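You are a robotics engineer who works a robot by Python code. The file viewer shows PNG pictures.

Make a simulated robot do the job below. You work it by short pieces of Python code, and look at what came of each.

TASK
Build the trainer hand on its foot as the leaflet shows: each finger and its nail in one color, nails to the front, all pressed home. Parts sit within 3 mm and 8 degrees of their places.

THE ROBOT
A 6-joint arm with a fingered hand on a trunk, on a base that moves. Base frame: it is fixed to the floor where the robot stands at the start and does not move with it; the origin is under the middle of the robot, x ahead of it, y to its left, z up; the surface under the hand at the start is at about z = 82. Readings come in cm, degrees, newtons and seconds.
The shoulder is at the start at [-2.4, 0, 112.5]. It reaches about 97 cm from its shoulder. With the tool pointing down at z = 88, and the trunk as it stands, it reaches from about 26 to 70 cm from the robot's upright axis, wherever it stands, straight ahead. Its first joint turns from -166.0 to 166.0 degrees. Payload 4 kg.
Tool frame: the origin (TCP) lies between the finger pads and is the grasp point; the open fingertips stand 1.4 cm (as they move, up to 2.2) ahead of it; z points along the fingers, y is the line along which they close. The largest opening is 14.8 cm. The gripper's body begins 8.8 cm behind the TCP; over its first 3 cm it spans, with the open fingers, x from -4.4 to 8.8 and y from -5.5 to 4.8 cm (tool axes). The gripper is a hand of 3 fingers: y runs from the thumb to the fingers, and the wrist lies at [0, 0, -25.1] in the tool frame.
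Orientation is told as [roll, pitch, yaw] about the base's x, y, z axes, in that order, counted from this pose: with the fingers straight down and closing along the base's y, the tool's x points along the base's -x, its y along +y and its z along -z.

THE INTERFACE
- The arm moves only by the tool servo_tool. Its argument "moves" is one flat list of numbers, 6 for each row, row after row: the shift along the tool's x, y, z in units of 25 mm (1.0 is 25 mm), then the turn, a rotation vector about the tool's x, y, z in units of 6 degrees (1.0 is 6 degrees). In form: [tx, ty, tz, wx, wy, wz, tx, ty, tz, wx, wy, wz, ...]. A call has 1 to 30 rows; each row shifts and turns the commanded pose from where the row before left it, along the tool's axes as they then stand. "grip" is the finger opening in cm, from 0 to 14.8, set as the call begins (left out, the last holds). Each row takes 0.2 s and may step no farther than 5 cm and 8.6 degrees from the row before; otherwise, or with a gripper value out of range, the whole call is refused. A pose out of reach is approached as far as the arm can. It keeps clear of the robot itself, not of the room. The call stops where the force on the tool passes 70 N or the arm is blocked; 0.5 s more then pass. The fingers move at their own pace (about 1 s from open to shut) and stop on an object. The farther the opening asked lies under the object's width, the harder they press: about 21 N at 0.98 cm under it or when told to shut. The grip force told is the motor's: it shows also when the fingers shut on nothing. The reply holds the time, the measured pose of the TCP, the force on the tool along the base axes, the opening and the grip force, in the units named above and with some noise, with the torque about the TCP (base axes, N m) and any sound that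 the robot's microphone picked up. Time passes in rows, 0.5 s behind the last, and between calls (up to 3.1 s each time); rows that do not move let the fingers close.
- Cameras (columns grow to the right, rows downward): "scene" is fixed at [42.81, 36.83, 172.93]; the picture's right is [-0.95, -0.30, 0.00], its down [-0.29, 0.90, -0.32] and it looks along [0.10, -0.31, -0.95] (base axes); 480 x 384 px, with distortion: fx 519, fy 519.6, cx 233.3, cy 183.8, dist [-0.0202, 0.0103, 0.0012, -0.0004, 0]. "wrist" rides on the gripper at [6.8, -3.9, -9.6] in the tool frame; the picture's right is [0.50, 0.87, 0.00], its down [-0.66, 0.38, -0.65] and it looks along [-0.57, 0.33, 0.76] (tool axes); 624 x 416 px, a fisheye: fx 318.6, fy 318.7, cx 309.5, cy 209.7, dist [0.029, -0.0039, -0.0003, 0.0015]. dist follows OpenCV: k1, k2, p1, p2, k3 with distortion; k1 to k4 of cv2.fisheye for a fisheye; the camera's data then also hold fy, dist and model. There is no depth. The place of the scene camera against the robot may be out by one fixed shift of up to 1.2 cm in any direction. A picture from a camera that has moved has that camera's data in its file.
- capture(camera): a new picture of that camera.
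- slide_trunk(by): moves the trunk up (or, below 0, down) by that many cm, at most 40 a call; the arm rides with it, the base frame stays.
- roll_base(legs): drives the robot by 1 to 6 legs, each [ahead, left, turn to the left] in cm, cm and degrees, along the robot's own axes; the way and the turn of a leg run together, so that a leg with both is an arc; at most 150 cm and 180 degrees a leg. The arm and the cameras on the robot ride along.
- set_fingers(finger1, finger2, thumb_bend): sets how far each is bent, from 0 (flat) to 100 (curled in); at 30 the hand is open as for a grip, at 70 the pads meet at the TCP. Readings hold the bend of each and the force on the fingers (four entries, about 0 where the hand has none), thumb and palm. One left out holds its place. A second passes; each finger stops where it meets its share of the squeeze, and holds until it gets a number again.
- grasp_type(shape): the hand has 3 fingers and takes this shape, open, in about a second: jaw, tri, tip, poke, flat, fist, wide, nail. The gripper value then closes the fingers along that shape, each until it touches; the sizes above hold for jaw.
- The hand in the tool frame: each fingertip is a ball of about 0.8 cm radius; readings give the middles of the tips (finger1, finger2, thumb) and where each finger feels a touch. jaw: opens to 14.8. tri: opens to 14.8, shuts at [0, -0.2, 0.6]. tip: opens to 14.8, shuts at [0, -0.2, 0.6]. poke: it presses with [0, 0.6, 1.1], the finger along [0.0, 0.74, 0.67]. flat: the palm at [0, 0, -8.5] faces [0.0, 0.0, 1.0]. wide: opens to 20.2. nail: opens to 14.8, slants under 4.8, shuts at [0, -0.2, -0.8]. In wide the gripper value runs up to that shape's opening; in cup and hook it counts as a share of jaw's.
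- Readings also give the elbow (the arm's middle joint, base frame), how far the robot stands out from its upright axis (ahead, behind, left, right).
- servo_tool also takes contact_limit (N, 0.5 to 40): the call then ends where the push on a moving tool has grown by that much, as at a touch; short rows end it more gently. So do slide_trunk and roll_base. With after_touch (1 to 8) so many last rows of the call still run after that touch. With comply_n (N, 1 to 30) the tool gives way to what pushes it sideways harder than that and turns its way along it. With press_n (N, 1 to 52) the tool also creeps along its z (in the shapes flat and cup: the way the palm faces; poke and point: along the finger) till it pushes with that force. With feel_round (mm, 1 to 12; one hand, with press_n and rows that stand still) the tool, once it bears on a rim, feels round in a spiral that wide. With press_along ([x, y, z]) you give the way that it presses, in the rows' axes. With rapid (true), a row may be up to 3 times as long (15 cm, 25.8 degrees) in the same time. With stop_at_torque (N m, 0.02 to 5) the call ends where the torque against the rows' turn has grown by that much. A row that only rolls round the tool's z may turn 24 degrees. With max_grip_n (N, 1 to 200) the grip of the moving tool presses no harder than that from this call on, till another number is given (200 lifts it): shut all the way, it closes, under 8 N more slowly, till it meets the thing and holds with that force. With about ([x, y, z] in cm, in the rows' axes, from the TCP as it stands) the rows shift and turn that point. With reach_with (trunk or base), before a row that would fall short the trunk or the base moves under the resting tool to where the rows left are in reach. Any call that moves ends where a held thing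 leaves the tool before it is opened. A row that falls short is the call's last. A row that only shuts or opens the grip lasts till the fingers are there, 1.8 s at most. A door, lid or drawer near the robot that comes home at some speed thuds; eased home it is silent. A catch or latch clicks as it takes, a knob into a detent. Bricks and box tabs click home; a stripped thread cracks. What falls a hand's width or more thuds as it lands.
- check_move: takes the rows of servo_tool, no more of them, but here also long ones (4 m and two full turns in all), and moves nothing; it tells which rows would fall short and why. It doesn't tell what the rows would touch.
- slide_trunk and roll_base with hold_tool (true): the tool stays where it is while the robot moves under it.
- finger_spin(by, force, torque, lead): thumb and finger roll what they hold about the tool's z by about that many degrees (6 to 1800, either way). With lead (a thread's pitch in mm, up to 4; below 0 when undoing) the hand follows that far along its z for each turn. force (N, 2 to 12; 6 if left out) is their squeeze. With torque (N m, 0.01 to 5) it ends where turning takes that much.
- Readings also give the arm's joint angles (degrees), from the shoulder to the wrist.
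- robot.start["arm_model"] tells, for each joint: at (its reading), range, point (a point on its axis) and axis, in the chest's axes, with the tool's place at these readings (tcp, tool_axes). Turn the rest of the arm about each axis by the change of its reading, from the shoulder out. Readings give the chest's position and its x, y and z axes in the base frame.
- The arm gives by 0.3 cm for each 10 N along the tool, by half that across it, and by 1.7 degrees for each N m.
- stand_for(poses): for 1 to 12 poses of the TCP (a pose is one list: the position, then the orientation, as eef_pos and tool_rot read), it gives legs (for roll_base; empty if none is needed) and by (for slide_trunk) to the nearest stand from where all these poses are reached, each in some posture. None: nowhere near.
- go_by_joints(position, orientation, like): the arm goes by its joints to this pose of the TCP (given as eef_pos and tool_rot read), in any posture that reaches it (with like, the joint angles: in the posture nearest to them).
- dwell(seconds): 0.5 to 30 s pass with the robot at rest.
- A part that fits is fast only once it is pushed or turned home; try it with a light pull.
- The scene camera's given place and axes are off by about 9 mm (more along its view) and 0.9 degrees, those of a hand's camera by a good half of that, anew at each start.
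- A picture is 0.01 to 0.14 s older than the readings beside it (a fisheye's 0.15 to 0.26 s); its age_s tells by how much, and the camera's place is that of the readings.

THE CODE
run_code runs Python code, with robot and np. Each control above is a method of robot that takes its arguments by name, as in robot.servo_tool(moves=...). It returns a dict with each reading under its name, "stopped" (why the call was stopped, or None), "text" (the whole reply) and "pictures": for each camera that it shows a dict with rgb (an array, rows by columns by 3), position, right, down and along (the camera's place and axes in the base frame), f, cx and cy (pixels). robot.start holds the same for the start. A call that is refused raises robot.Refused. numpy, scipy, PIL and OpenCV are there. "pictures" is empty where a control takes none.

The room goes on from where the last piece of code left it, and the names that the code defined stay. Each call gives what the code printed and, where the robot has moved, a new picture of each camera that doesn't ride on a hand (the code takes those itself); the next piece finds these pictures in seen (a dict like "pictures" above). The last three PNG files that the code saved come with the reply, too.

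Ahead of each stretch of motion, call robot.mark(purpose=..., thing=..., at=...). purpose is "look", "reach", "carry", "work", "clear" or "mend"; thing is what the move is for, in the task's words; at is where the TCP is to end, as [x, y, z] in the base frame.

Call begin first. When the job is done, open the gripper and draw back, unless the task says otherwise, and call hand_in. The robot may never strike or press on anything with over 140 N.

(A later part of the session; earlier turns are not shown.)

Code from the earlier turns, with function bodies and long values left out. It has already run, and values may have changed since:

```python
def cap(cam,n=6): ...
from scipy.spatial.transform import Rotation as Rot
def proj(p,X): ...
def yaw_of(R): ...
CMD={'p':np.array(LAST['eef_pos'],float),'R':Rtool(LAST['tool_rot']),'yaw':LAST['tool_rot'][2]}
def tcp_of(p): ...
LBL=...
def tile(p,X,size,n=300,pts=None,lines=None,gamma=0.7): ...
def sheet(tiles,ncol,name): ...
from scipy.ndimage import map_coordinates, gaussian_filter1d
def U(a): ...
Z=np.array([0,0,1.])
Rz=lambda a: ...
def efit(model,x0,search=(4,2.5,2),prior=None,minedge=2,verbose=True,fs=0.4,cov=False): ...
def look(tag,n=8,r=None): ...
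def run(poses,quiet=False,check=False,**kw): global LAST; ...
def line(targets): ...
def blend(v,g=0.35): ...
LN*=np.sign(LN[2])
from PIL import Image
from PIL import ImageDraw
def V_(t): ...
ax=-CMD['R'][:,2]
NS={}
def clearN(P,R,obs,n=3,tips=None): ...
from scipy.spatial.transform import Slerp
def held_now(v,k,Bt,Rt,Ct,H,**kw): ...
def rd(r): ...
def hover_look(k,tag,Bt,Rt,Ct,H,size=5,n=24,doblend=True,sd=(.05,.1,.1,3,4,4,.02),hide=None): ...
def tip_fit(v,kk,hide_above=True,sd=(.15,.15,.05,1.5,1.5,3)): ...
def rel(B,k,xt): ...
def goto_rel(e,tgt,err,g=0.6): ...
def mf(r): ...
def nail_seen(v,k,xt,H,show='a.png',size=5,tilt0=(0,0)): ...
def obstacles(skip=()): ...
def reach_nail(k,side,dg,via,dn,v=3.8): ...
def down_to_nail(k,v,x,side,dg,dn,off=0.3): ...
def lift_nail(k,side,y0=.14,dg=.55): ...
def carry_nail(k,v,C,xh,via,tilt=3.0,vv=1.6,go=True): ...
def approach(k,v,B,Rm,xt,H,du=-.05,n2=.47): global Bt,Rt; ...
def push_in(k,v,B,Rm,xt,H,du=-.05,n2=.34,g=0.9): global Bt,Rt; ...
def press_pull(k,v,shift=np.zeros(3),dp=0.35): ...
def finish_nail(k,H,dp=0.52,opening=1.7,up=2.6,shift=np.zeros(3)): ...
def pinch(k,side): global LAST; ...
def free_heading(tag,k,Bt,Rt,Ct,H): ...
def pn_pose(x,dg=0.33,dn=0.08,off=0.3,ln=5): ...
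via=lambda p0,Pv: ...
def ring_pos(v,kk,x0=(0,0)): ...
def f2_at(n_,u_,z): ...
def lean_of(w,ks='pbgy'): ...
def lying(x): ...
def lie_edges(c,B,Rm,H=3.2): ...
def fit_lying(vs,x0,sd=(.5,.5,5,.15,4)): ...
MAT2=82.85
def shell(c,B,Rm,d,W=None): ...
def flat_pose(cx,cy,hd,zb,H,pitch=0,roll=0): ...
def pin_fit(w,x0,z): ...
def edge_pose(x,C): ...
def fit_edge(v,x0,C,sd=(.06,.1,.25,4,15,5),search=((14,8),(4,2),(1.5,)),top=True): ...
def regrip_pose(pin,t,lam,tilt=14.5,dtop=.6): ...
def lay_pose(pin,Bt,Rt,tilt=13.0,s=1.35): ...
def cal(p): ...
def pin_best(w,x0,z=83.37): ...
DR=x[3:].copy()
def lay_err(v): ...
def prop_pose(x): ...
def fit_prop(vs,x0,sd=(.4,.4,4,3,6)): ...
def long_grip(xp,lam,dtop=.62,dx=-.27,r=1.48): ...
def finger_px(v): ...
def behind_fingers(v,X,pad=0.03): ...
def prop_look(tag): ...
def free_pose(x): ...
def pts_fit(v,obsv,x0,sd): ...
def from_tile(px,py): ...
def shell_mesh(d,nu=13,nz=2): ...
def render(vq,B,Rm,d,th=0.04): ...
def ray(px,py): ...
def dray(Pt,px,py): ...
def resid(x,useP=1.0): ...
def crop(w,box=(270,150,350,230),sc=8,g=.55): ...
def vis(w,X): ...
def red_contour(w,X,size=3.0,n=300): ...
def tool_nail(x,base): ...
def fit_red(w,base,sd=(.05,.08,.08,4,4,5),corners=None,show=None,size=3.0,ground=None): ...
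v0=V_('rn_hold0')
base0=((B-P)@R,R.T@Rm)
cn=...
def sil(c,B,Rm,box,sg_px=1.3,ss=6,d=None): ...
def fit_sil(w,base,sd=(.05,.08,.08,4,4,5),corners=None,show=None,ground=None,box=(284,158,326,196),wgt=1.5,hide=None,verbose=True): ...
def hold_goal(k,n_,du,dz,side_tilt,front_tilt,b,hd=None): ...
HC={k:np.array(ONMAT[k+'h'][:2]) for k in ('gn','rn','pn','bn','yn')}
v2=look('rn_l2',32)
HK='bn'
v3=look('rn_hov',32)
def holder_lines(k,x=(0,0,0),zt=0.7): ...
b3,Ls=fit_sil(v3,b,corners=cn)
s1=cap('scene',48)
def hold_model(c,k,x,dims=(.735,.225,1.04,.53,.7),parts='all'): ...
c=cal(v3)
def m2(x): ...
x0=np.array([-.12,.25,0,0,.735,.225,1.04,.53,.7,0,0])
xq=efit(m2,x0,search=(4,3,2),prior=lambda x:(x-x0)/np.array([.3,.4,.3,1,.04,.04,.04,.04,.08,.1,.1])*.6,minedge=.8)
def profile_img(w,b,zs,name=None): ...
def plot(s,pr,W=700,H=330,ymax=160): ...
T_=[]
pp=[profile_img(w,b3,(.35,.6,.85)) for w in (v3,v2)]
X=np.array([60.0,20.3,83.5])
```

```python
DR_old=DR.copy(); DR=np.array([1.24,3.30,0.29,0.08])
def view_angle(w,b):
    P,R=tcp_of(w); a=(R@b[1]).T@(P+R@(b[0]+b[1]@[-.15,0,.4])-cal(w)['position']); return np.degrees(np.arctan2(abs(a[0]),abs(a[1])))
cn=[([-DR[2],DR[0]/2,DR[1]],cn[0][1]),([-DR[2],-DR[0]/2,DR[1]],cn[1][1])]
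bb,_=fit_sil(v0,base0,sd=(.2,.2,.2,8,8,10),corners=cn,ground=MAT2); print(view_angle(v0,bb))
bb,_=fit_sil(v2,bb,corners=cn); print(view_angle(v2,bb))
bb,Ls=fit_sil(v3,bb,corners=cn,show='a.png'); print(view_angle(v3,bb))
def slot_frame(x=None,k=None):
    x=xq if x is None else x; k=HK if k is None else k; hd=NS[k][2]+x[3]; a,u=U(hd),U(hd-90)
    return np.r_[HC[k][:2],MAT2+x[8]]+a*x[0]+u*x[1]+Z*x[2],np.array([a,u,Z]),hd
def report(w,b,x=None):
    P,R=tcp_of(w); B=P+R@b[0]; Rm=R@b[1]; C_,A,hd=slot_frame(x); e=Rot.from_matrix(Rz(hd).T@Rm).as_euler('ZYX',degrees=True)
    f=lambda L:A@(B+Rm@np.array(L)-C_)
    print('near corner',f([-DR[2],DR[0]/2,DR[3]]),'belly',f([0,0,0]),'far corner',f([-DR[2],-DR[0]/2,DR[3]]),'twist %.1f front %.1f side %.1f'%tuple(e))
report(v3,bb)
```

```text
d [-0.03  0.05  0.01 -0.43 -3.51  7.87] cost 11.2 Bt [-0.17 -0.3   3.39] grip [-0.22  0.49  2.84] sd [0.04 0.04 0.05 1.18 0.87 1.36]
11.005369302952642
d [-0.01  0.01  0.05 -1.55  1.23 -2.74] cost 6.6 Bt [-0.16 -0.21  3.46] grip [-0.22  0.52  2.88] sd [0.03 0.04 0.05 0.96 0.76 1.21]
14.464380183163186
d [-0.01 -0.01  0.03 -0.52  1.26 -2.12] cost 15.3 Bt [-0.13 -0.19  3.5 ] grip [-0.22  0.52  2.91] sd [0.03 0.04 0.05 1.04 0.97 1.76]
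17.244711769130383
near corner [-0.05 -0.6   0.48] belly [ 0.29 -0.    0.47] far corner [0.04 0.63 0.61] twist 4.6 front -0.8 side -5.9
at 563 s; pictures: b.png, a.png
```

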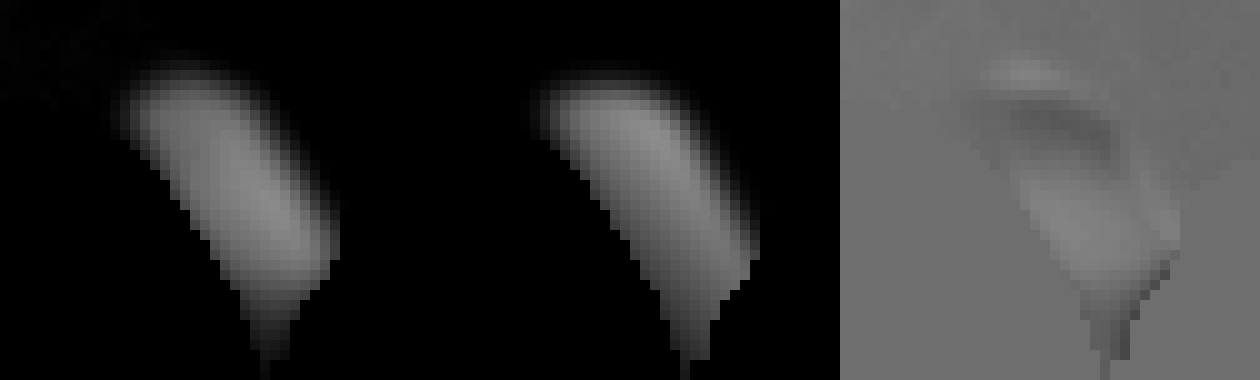

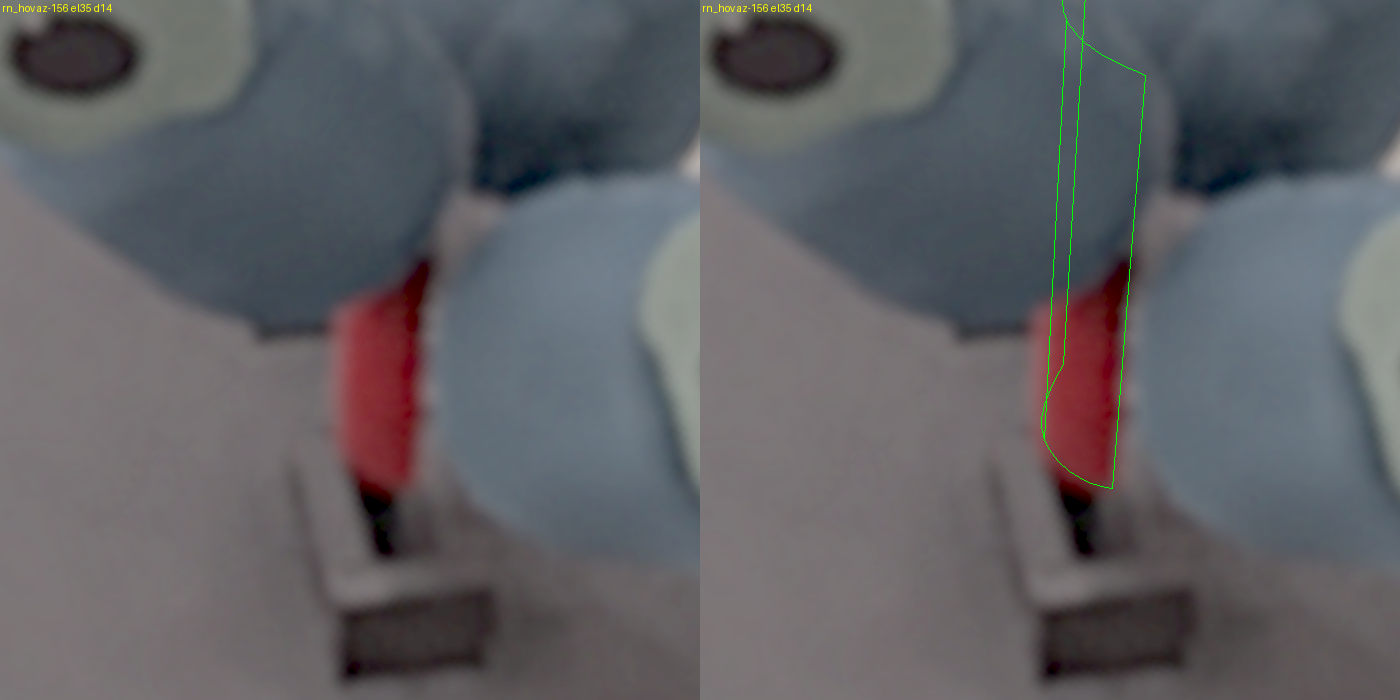

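```python
LC=np.array([-DR[2],DR[0]/2,DR[3]])
def corner_goal(w,b,x,pos,tw,front,side,g=1.0):
    """commanded pose that brings the near corner to pos (slot frame), from the view's measured pose"""
    C_,A,hd=slot_frame(x); Rd=Rz(hd+tw)@Rot.from_euler('xy',[side,front],degrees=True).as_matrix(); Rg=Rd@b[1].T
    Pg=C_+np.array(pos)@A-Rg@(b[0]+b[1]@LC); P,R=tcp_of(w)
    return Pg-g*(P-CMD['p']),Rg
q,Rq=corner_goal(v3,bb,xq,[-.16,-.45,.14],-2,-1.0,-9,g=.7); print(q-CMD['p'],yaw_of(Rq),clearN(q-Z*.9,Rq,obstacles(),4),'leaflet',[round(float((q-Z*.9-Rq[:,2]*d-LBL)@LN),1) for d in (10,15,20,25)])
robot.mark(purpose='mend',thing='red nail',at=(q-Z*.85).tolist())
r=run(line([(q+Z*.12,Rq,.15),(q,Rq,.12)])+[(q,Rq)]*2,check=True,quiet=True); rd(r)
def hview(tag,b,x0_,doblend=True,show='a.png'):
    global c
    w=look(tag,32); c=cal(w)
    if doblend: blend(w)
    def mm(y):
        x=np.r_[y[:4],xq[4:]]; return m2(x)
    y0=np.array(x0_[:4]); y=efit(mm,y0,search=(4,2.5,1.5),prior=lambda y:(y-y0)/np.array([.15,.15,.1,.7])*.6,minedge=.8); x=np.r_[y,xq[4:]]
    b_,Ls=fit_sil(w,b,corners=cn); report(w,b,x); report(w,b_,x)
    P,R=tcp_of(w); lo,hi=shell_mesh(DR); B=P+R@b[0]; Rm=R@b[1]; L0=[lo@Rm.T+B]+[np.array([lo[i],hi[i]])@Rm.T+B for i in (6,12)]
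    C_,A,hd=slot_frame(x); sl=np.array([C_+np.array([i*x[5],j*x[4],0])@A for i,j in ((1,1),(1,-1),(-1,-1),(-1,1),(1,1))])
    if show: sheet([tile(w,C_+Z*.2,3.2,750,gamma=.5),tile(w,C_+Z*.2,3.2,750,gamma=.5,lines=L0+[sl])],2,show)
    return w,x,b_
v4,x4,b4=hview('rn_hov2',bb,xq)
s2=cap('scene',48); s2['tag']='scene'; X=np.r_[HC[HK][:2],MAT2+1.0]; sheet([tile(s1,X,5,600,gamma=.5),tile(s2,X,5,600,gamma=.5)],2,'b.png')
```

```text
[-0.02 -0.04 -0.37] [ 31.52   0.16 -36.17] [('pnh', 0.6), ('bnh', 0.78), ('mat', 0.95), ('rnh', 2.41)] leaflet [8.3, 9.6, 10.8, 12.1]
t 563.7 bend [70.0, 70.0, 68.0] ff [2.6, 2.4, 0.1] tips [[0.7, 0.45, 0.66], [-0.73, 0.46, 0.65], [0.0, -1.18, 0.59]] touch [[0.16, 0.48, 0.57], [-0.17, 0.51, 0.61], -] [0.1, -0.26, 0.25] None
pose err [-0.02 -0.02  0.02] [0.17 0.07 0.04]
fit [-0.08 -0.1   0.05  0.35] n 165/180 med|e| 0.13
d [-0.01 -0.01  0.   -0.11  0.84 -1.1 ] cost 15.1 Bt [-0.11 -0.19  3.5 ] grip [-0.2   0.52  2.91] sd [0.03 0.04 0.05 1.02 0.94 1.75]
near corner [-0.17 -0.38  0.22] belly [0.1  0.25 0.24] far corner [-0.21  0.84  0.41] twist -1.6 front -1.0 side -8.8
near corner [-0.17 -0.38  0.22] belly [0.11 0.25 0.24] far corner [-0.18  0.85  0.41] twist -0.3 front -1.2 side -8.9
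at 564 s; pictures: scene, a.png, b.png
```

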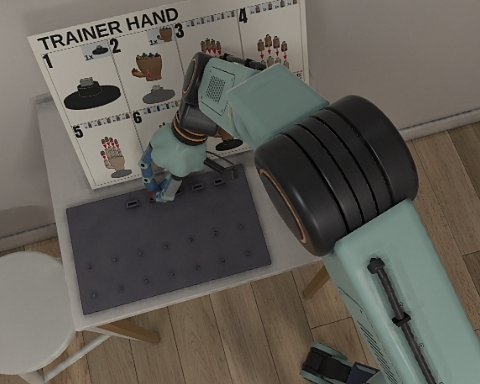

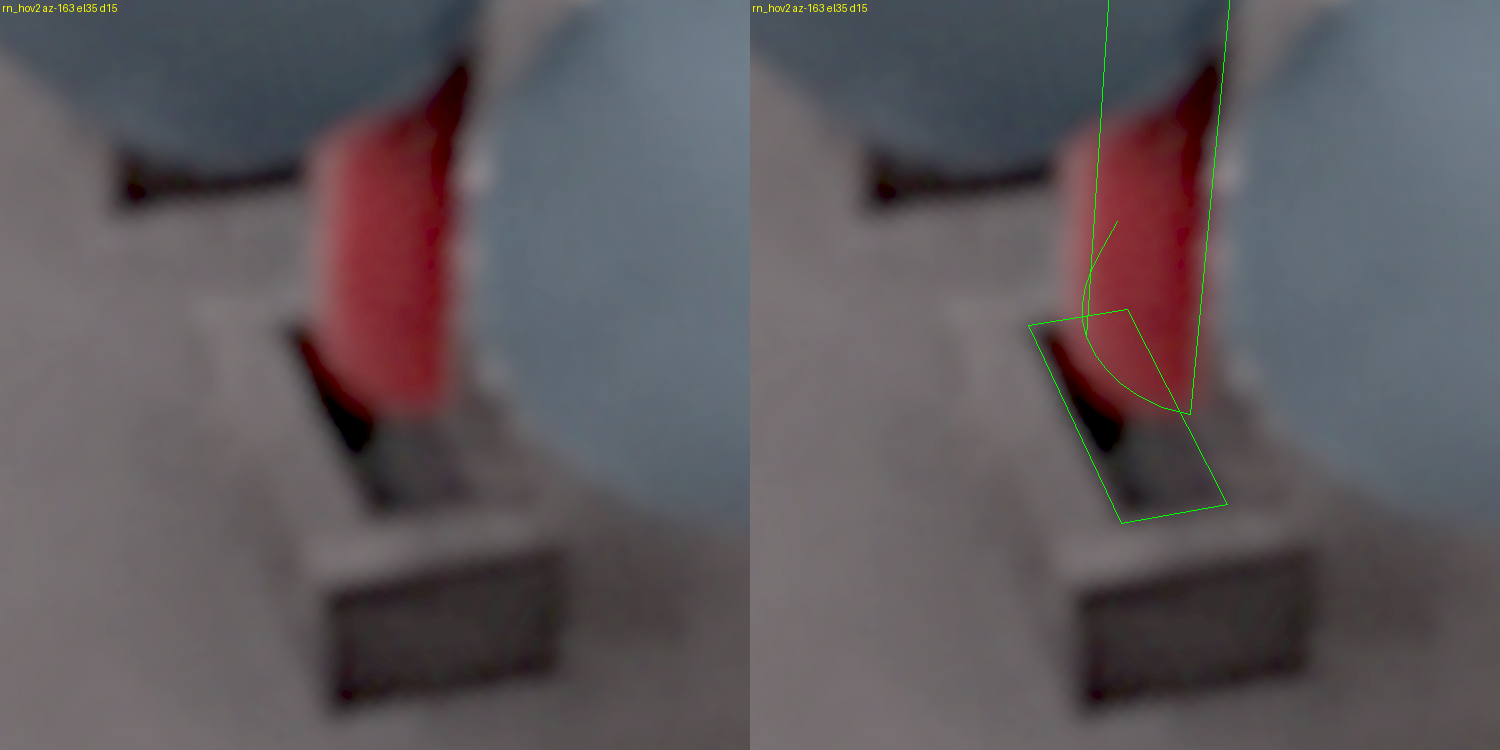

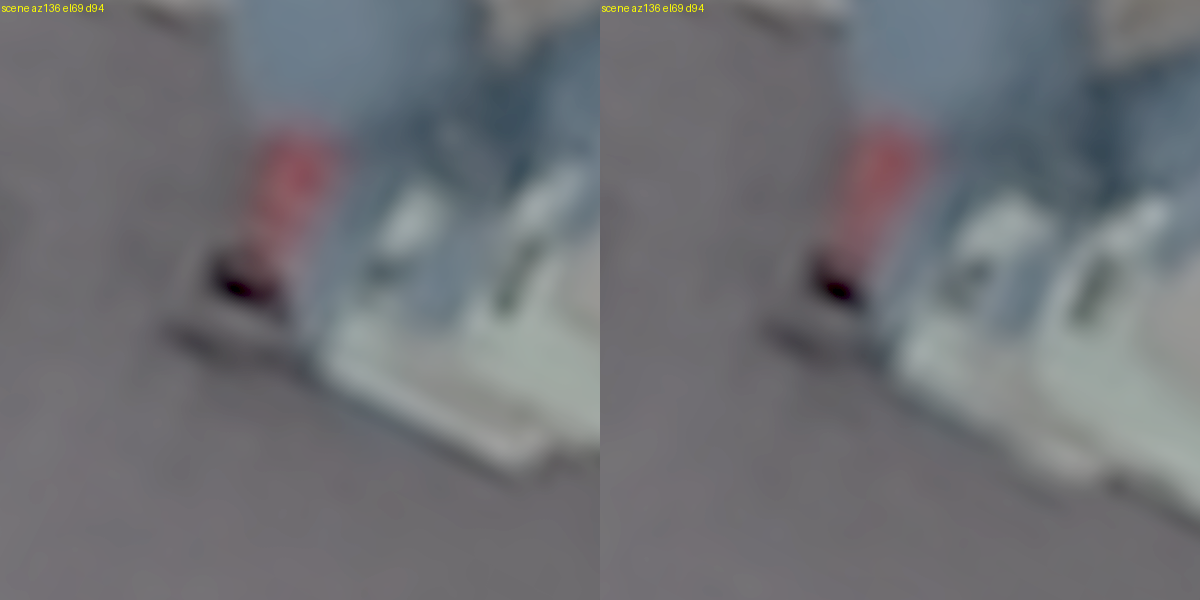

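```python
C_,A,hd=slot_frame(x4); Rq=CMD['R']
q1=CMD['p']+np.array([0,-.04,-.24])@A; q2=CMD['p']+np.array([0,-.14,-.42])@A
r=run(line([(q1,Rq,.12),(q2,Rq,.1)])+[(q2,Rq)]*2,contact_limit=2.2); rd(r)
v5,x5,b5=hview('rn_ent1',b4,x4)
sheet([crop(v4,(275,145,355,245)),crop(v5,(275,145,355,245))],2,'b.png')
```

```text
t 565.5 [65.23, 11.97, 86.7] [31.3, 0.2, -36.1] F [0.2, -0.8, -0.4] open 0.29 ff [2.5, 2.5, 0.0]  | mean force: [-0.05, -0.24, -0.02] | touch: [[0.15, 0.55, 0.62], [-0.12, 0.54, 0.58], -]
t 565.5 bend [70.0, 70.0, 68.0] ff [2.5, 2.5, 0.0] tips [[0.8, 0.38, 0.5], [-0.73, 0.46, 0.65], [0.0, -1.18, 0.59]] touch [[0.15, 0.55, 0.62], [-0.12, 0.54, 0.58], -] [-0.05, -0.24, -0.02] None
pose err [ 0.03 -0.    0.16] [0.08 0.07 0.01]
fit [-0.09 -0.05  0.19  0.36] n 164/180 med|e| 0.13
d [-0.01 -0.01  0.   -2.07  0.3  -1.89] cost 13.8 Bt [-0.12 -0.09  3.52] grip [-0.19  0.51  2.92] sd [0.03 0.04 0.05 1.02 0.93 1.8 ]
near corner [-0.17 -0.53 -0.19] belly [ 0.11  0.1  -0.17] far corner [-0.18  0.7   0.  ] twist -0.2 front -1.2 side -8.9
near corner [-0.17 -0.42 -0.18] belly [ 0.14  0.19 -0.13] far corner [-0.14  0.79  0.06] twist 1.6 front -1.2 side -11.1
at 566 s; pictures: scene, a.png, b.png
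```

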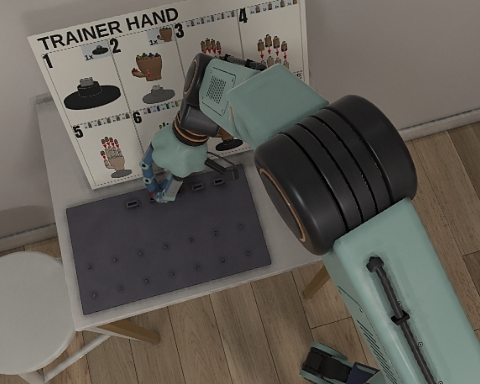

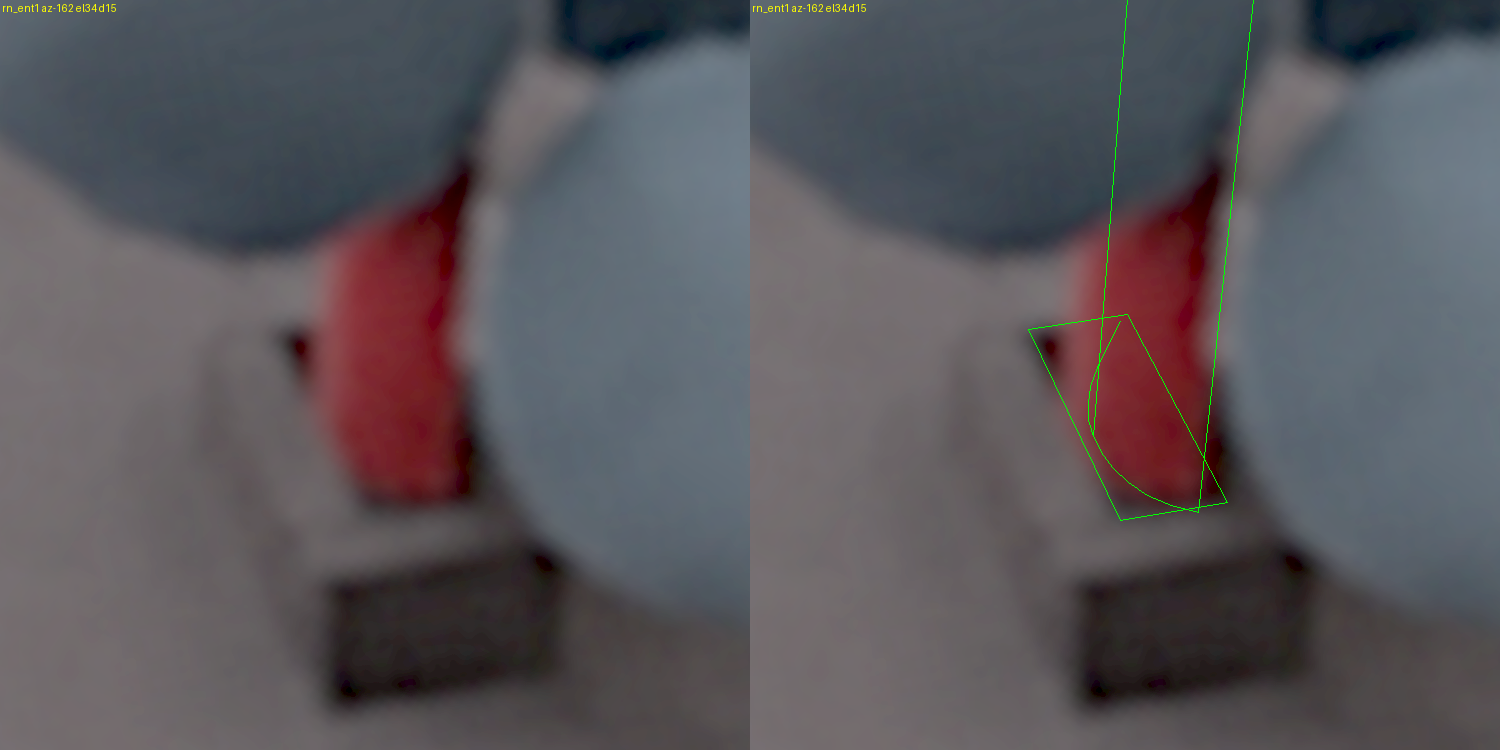

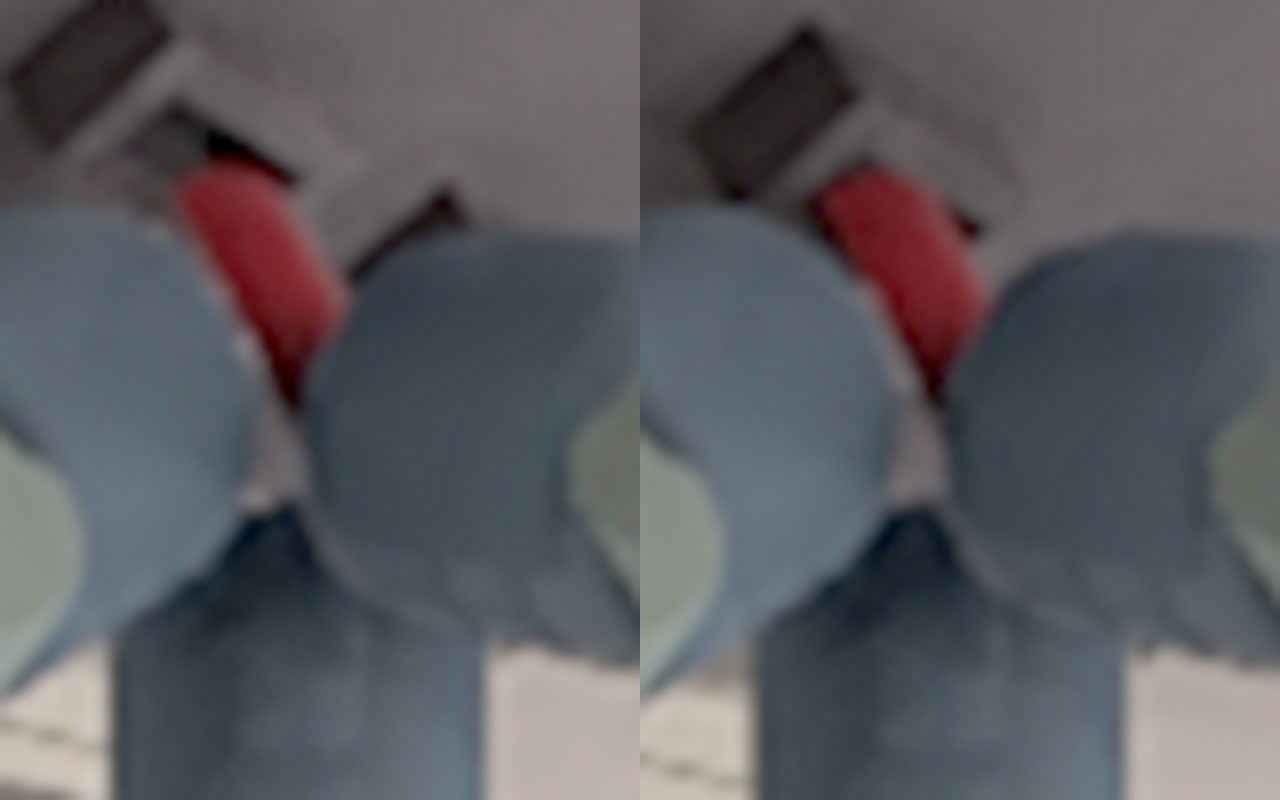

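```python
def about_pt(Pc,Rc,pt_tool,axis,deg,shift):
    X=Pc+Rc@pt_tool; Rn=Rot.from_rotvec(np.array(axis)*np.radians(deg)).as_matrix()@Rc; return X+shift-Rn@pt_tool,Rn
C_,A,hd=slot_frame(x5)
q,Rq=about_pt(CMD['p'],CMD['R'],b5[0],A[0],4.5,np.array([0,-.04,-.36])@A); print(q-CMD['p'])
pp=[(CMD['p']+(q-CMD['p'])*f,Slerp([0,1],Rot.from_matrix([CMD['R'],Rq]))(f).as_matrix()) for f in (.25,.5,.75,1)]
r=run(pp+[(q,Rq)]*2,contact_limit=2.2); rd(r)
v6,x6,b6=hview('rn_ent2',b5,x5,doblend=True)
sheet([crop(v5,(275,145,355,245)),crop(v6,(275,145,355,245))],2,'b.png')
```

```text
[ 0.17  0.11 -0.24]
t 566.7 [65.3, 12.01, 86.6] [29.5, 0.8, -36.3] F [0.3, 0.6, 0.9] open 0.31 ff [2.9, 2.8, 0.0] STOP stopped in row 3: the force on the tool changed by as much a | touch: [[0.22, 0.52, 0.58], [-0.12, 0.5, 0.59], -]
t 566.7 bend [70.0, 70.0, 68.0] ff [2.9, 2.8, 0.0] tips [[0.81, 0.46, 0.47], [-0.73, 0.46, 0.65], [0.0, -1.18, 0.59]] touch [[0.22, 0.52, 0.58], [-0.12, 0.5, 0.59], -] None stopped in row 3: the force on the tool changed by as much as was asked; the commanded pose now lies on the row's line, as far along as the tool got
pose err [0.09 0.   0.06] [-1.12 -0.49 -0.15]
fit [-0.11 -0.15  0.15  0.24] n 164/180 med|e| 0.15
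d [-0.   -0.    0.   -0.53  0.18 -0.42] cost 11.7 Bt [-0.12 -0.06  3.53] grip [-0.19  0.51  2.92] sd [0.03 0.04 0.05 1.03 0.87 1.71]
near corner [-0.19 -0.35 -0.24] belly [ 0.11  0.26 -0.22] far corner [-0.17  0.87 -0.05] twist 1.5 front -1.2 side -9.0
near corner [-0.19 -0.33 -0.24] belly [ 0.12  0.28 -0.21] far corner [-0.15  0.89 -0.04] twist 1.9 front -1.3 side -9.5
at 567 s; pictures: scene, a.png, b.png
```

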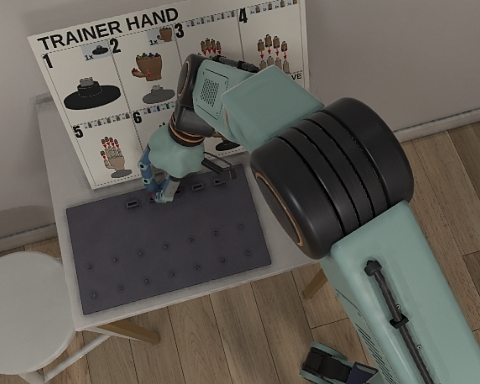

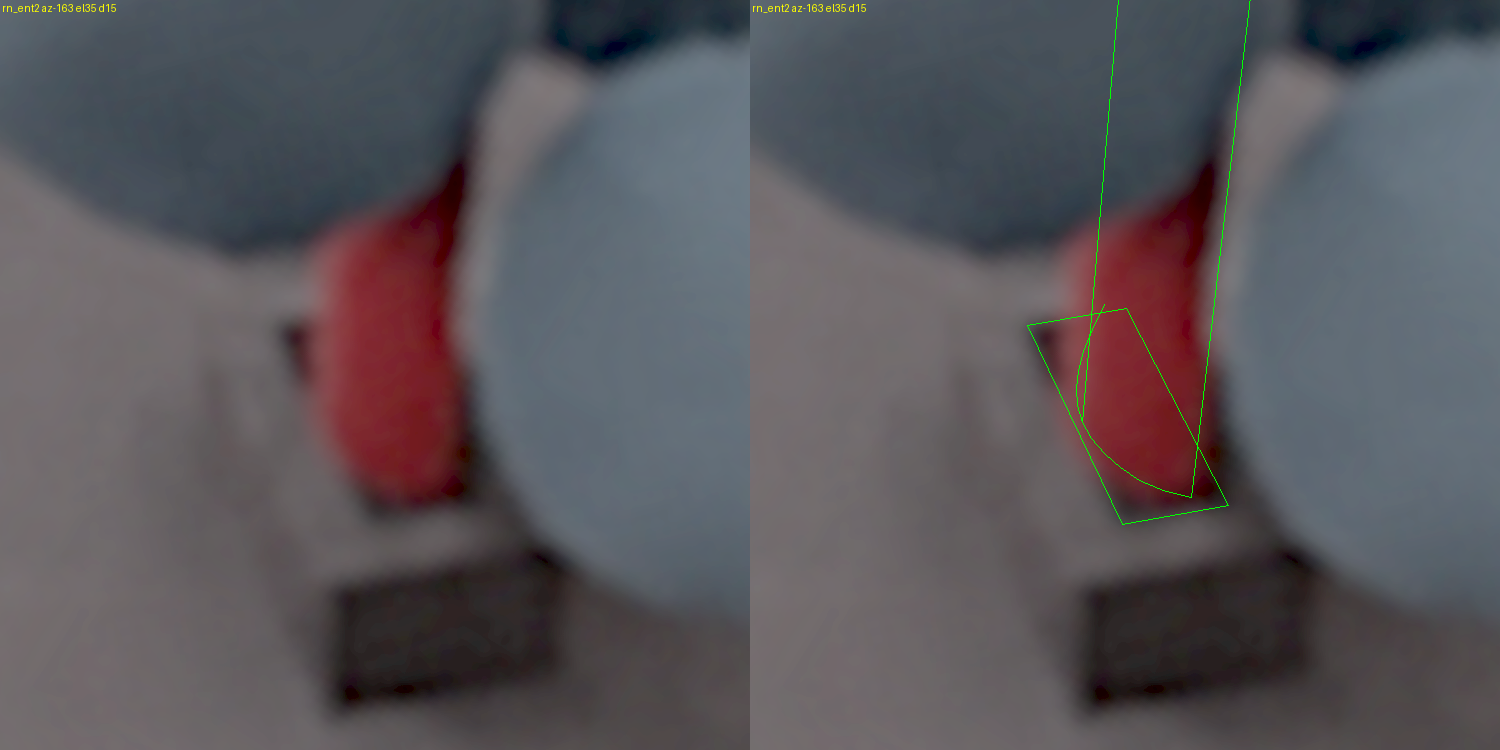

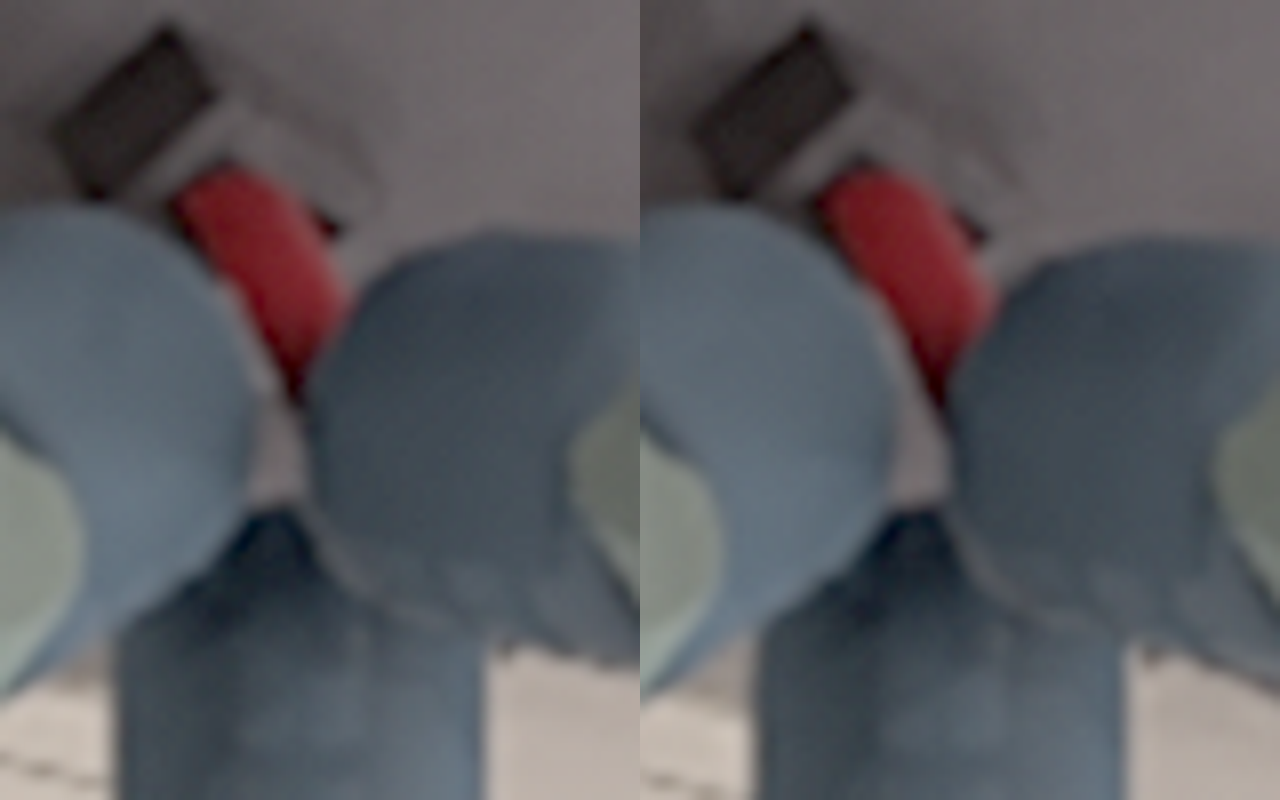

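```python
C_,A,hd=slot_frame(x6); Rq=CMD['R']; p0=CMD['p'].copy(); print(p0,tcp_of(v6)[0])
q1=p0+np.array([0,-.04,.15])@A; q2=p0+np.array([0,-.34,.13])@A
r=run(line([(q1,Rq,.16),(q2,Rq,.12)])+[(q2,Rq)]*2,quiet=True); rd(r)
v7,x7,b7=hview('rn_ent3',b6,x6,doblend=False); print(tcp_of(v7)[0])
sheet([crop(v6,(275,145,355,245)),crop(v7,(275,145,355,245))],2,'b.png')
```

```text
[65.28 11.97 86.58] [65.34 11.97 86.62]
t 568.0 bend [70.0, 70.0, 68.0] ff [2.8, 2.6, 0.0] tips [[0.81, 0.46, 0.47], [-0.73, 0.46, 0.65], [0.0, -1.18, 0.59]] touch [[0.19, 0.48, 0.64], [-0.15, 0.46, 0.61], -] [-0.07, 0.45, -0.27] None
fit [-0.03 -0.08  0.18  0.44] n 157/180 med|e| 0.18
d [ 0.    0.01  0.01 -0.55 -0.41  0.97] cost 11.4 Bt [-0.13 -0.02  3.54] grip [-0.2   0.52  2.93] sd [0.03 0.04 0.05 1.02 0.85 1.69]
near corner [-0.09 -0.86 -0.22] belly [ 0.22 -0.25 -0.19] far corner [-0.06  0.36 -0.02] twist 1.8 front -1.3 side -9.5
near corner [-0.07 -0.83 -0.22] belly [ 0.22 -0.21 -0.19] far corner [-0.07  0.39 -0.01] twist 0.7 front -1.5 side -10.0
[64.86 11.87 86.68]
at 568 s; pictures: scene, a.png, b.png
```

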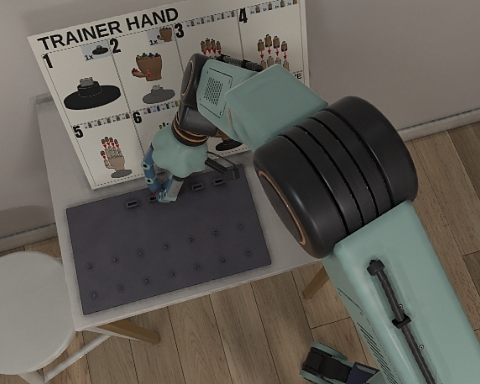

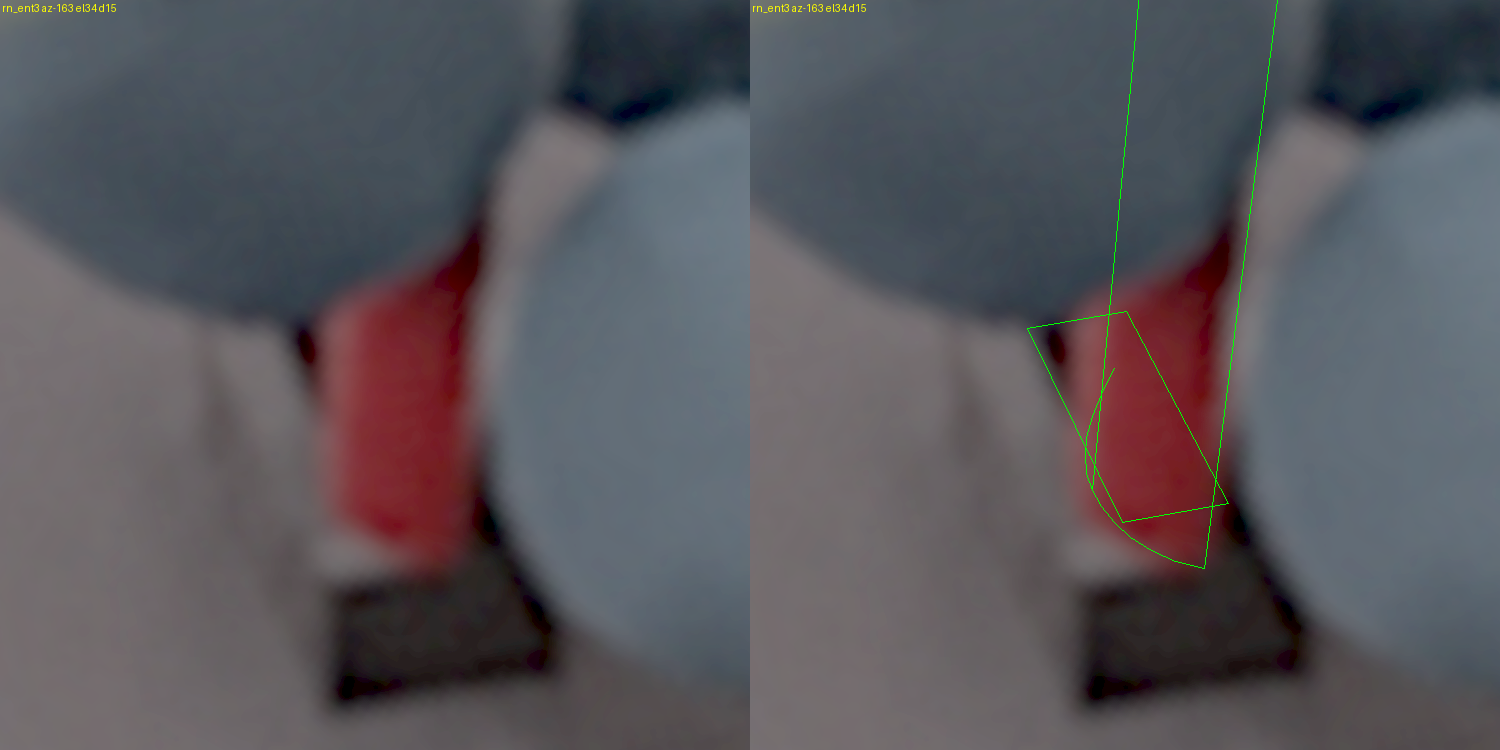

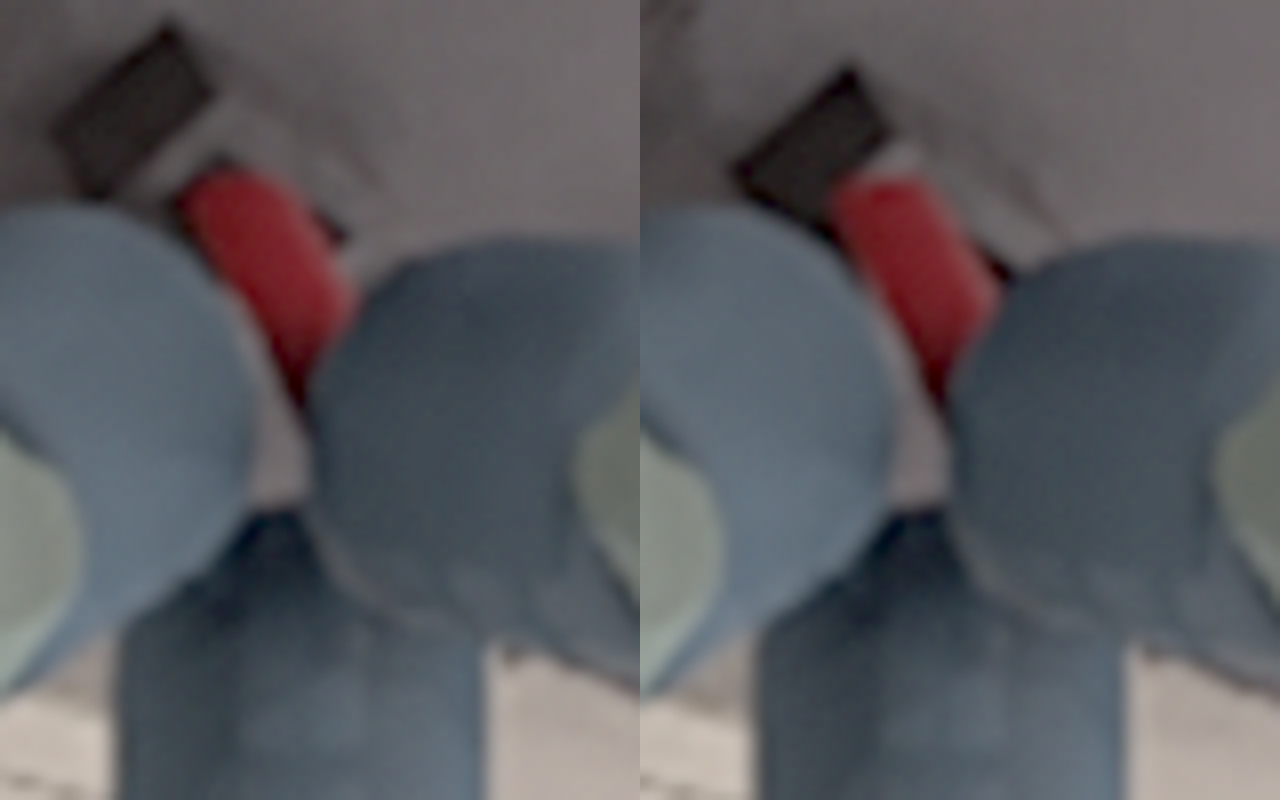

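```python
def fixz(w,x,z=-0.05):
    C_,A,hd=slot_frame(x); d=C_-cal(w)['position']; d/=np.linalg.norm(d); t=(z-x[2])/d[2]; y=x.copy(); y[:3]+=A@d*t; return y
for w,x_,b_ in ((v3,xq,b4),(v4,x4,b4),(v5,x5,b5),(v6,x6,b6),(v7,x7,b7)):
    y=fixz(w,x_); print(w['tag'],y[:3],tcp_of(w)[0]); report(w,b_,y)
s3=cap('scene',48); s3['tag']='scene'; X=np.r_[HC[HK][:2],MAT2+1.0]; sheet([tile(s_,X,5,480,gamma=.5) for s_ in (s1,s2,s3)],3,'b.png')
```

```text
rn_hov [-0.15  0.27 -0.05] [65.39 12.08 87.37]
near corner [-0.   -0.85  0.69] belly [ 0.35 -0.26  0.68] far corner [0.12 0.37 0.82] twist 5.9 front -1.0 side -6.0
rn_hov2 [-0.12  0.03 -0.05] [65.33 12.03 86.96]
near corner [-0.13 -0.51  0.32] belly [0.15 0.11 0.34] far corner [-0.14  0.71  0.51] twist -0.3 front -1.2 side -8.9
rn_ent1 [-0.18  0.28 -0.05] [65.25 11.96 86.69]
near corner [-0.07 -0.75  0.06] belly [ 0.23 -0.14  0.1 ] far corner [-0.05  0.46  0.3 ] twist 1.6 front -1.2 side -11.1
rn_ent2 [-0.18  0.11 -0.05] [65.34 11.97 86.62]
near corner [-0.11 -0.58 -0.05] belly [ 0.2   0.03 -0.02] far corner [-0.08  0.64  0.16] twist 1.9 front -1.3 side -9.5
rn_ent3 [-0.12  0.24 -0.05] [64.86 11.87 86.68]
near corner [ 0.02 -1.14  0.01] belly [ 0.31 -0.52  0.04] far corner [0.03 0.08 0.22] twist 0.7 front -1.5 side -10.0
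at 568 s; pictures: b.png
```

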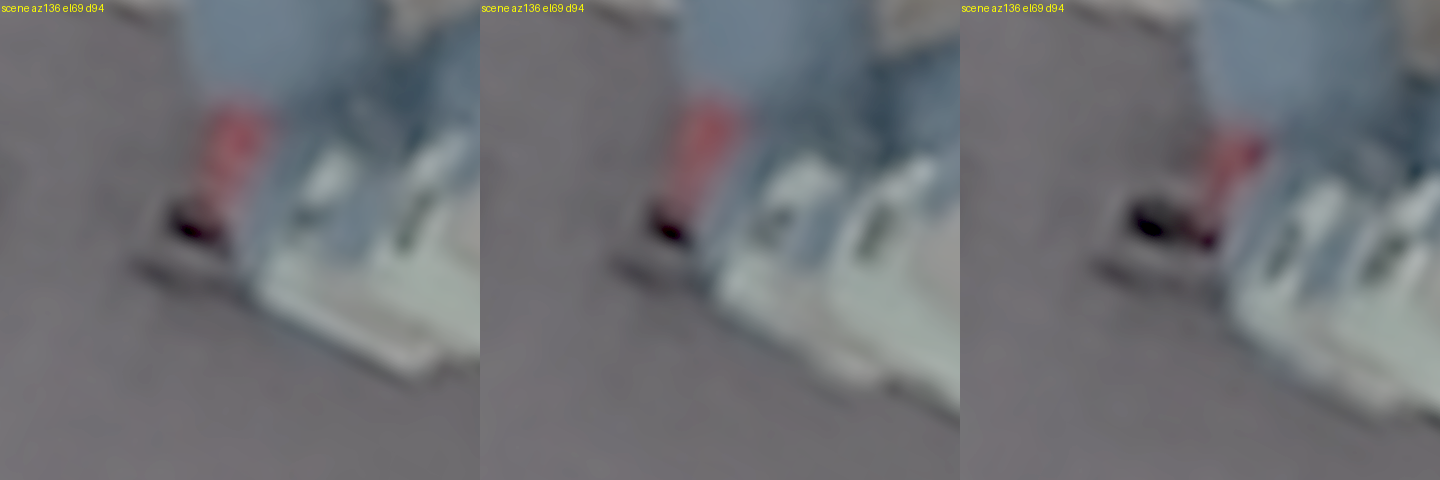

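```python
y7=fixz(v7,x7); C_,A,hd=slot_frame(y7); Rq=CMD['R']; p0=CMD['p'].copy(); P,R=tcp_of(v7); print('err',A@(P-p0))
e=A@(P-p0)*0.6
q1=p0+np.array([-.03,.08,.14])@A; q2=p0+(np.array([-.19,.62,.12])+e*np.array([1,1,0]))@A
r=run(line([(q1,Rq,.17),(q2,Rq,.16)])+[(q2,Rq)]*3,quiet=True); rd(r)
def hview(tag,b,x0_,doblend=False,show='a.png',w=None,refit=True):
    global c
    w=look(tag,32) if w is None else w; c=cal(w)
    if doblend: blend(w)
    mm=lambda y:m2(np.r_[y[:4],xq[4:]])
    y0=np.array([-.15,.2,-.05,.35]); y=efit(mm,y0,search=(4,2.5,1.5),prior=lambda y:(y-y0)/np.array([.2,.25,.01,.3])*.6,minedge=.8); x=fixz(w,np.r_[y,xq[4:]])
    b_,Ls=fit_sil(w,b,corners=cn) if refit else (b,None); report(w,b,x); report(w,b_,x); print('tcp',tcp_of(w)[0],'cmd',CMD['p'])
    P,R=tcp_of(w); lo,hi=shell_mesh(DR); B=P+R@b[0]; Rm=R@b[1]; L0=[lo@Rm.T+B]+[np.array([lo[i],hi[i]])@Rm.T+B for i in (6,12)]
    C_,A,hd=slot_frame(x); sl=np.array([C_+np.array([i*x[5],j*x[4],0])@A for i,j in ((1,1),(1,-1),(-1,-1),(-1,1),(1,1))])
    if show: sheet([tile(w,C_+Z*.2,3.2,750,gamma=.5),tile(w,C_+Z*.2,3.2,750,gamma=.5,lines=L0+[sl])],2,show)
    return w,x,b_
v8,x8,b8=hview('rn_ent4',b7,x7)
s4=cap('scene',48); s4['tag']='scene'; X=np.r_[HC[HK][:2],MAT2+1.0]; sheet([tile(s_,X,5,480,gamma=.5) for s_ in (s2,s3,s4)],3,'b.png')
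```

```text
err [ 0.14 -0.07 -0.03]
t 569.7 bend [70.0, 70.0, 68.0] ff [2.7, 2.6, 0.1] tips [[0.81, 0.46, 0.47], [-0.73, 0.46, 0.65], [0.0, -1.18, 0.59]] touch [[0.17, 0.49, 0.59], [-0.1, 0.45, 0.67], -] [-0.02, 0.04, -0.38] None
fit [-0.2   0.03 -0.04  0.35] n 163/180 med|e| 0.27
d [-0.01 -0.01 -0.01  1.18  0.4  -0.43] cost 11.8 Bt [-0.11 -0.1   3.53] grip [-0.19  0.51  2.93] sd [0.03 0.04 0.05 1.02 0.88 1.73]
near corner [-0.09 -0.3  -0.01] belly [0.2  0.32 0.03] far corner [-0.08  0.92  0.21] twist 0.8 front -1.6 side -10.0
near corner [-0.11 -0.37 -0.02] belly [0.19 0.25 0.01] far corner [-0.09  0.86  0.17] twist 1.4 front -1.3 side -8.8
tcp [65.51 12.07 86.66] cmd [65.53 12.02 86.83]
at 570 s; pictures: scene, a.png, b.png
```

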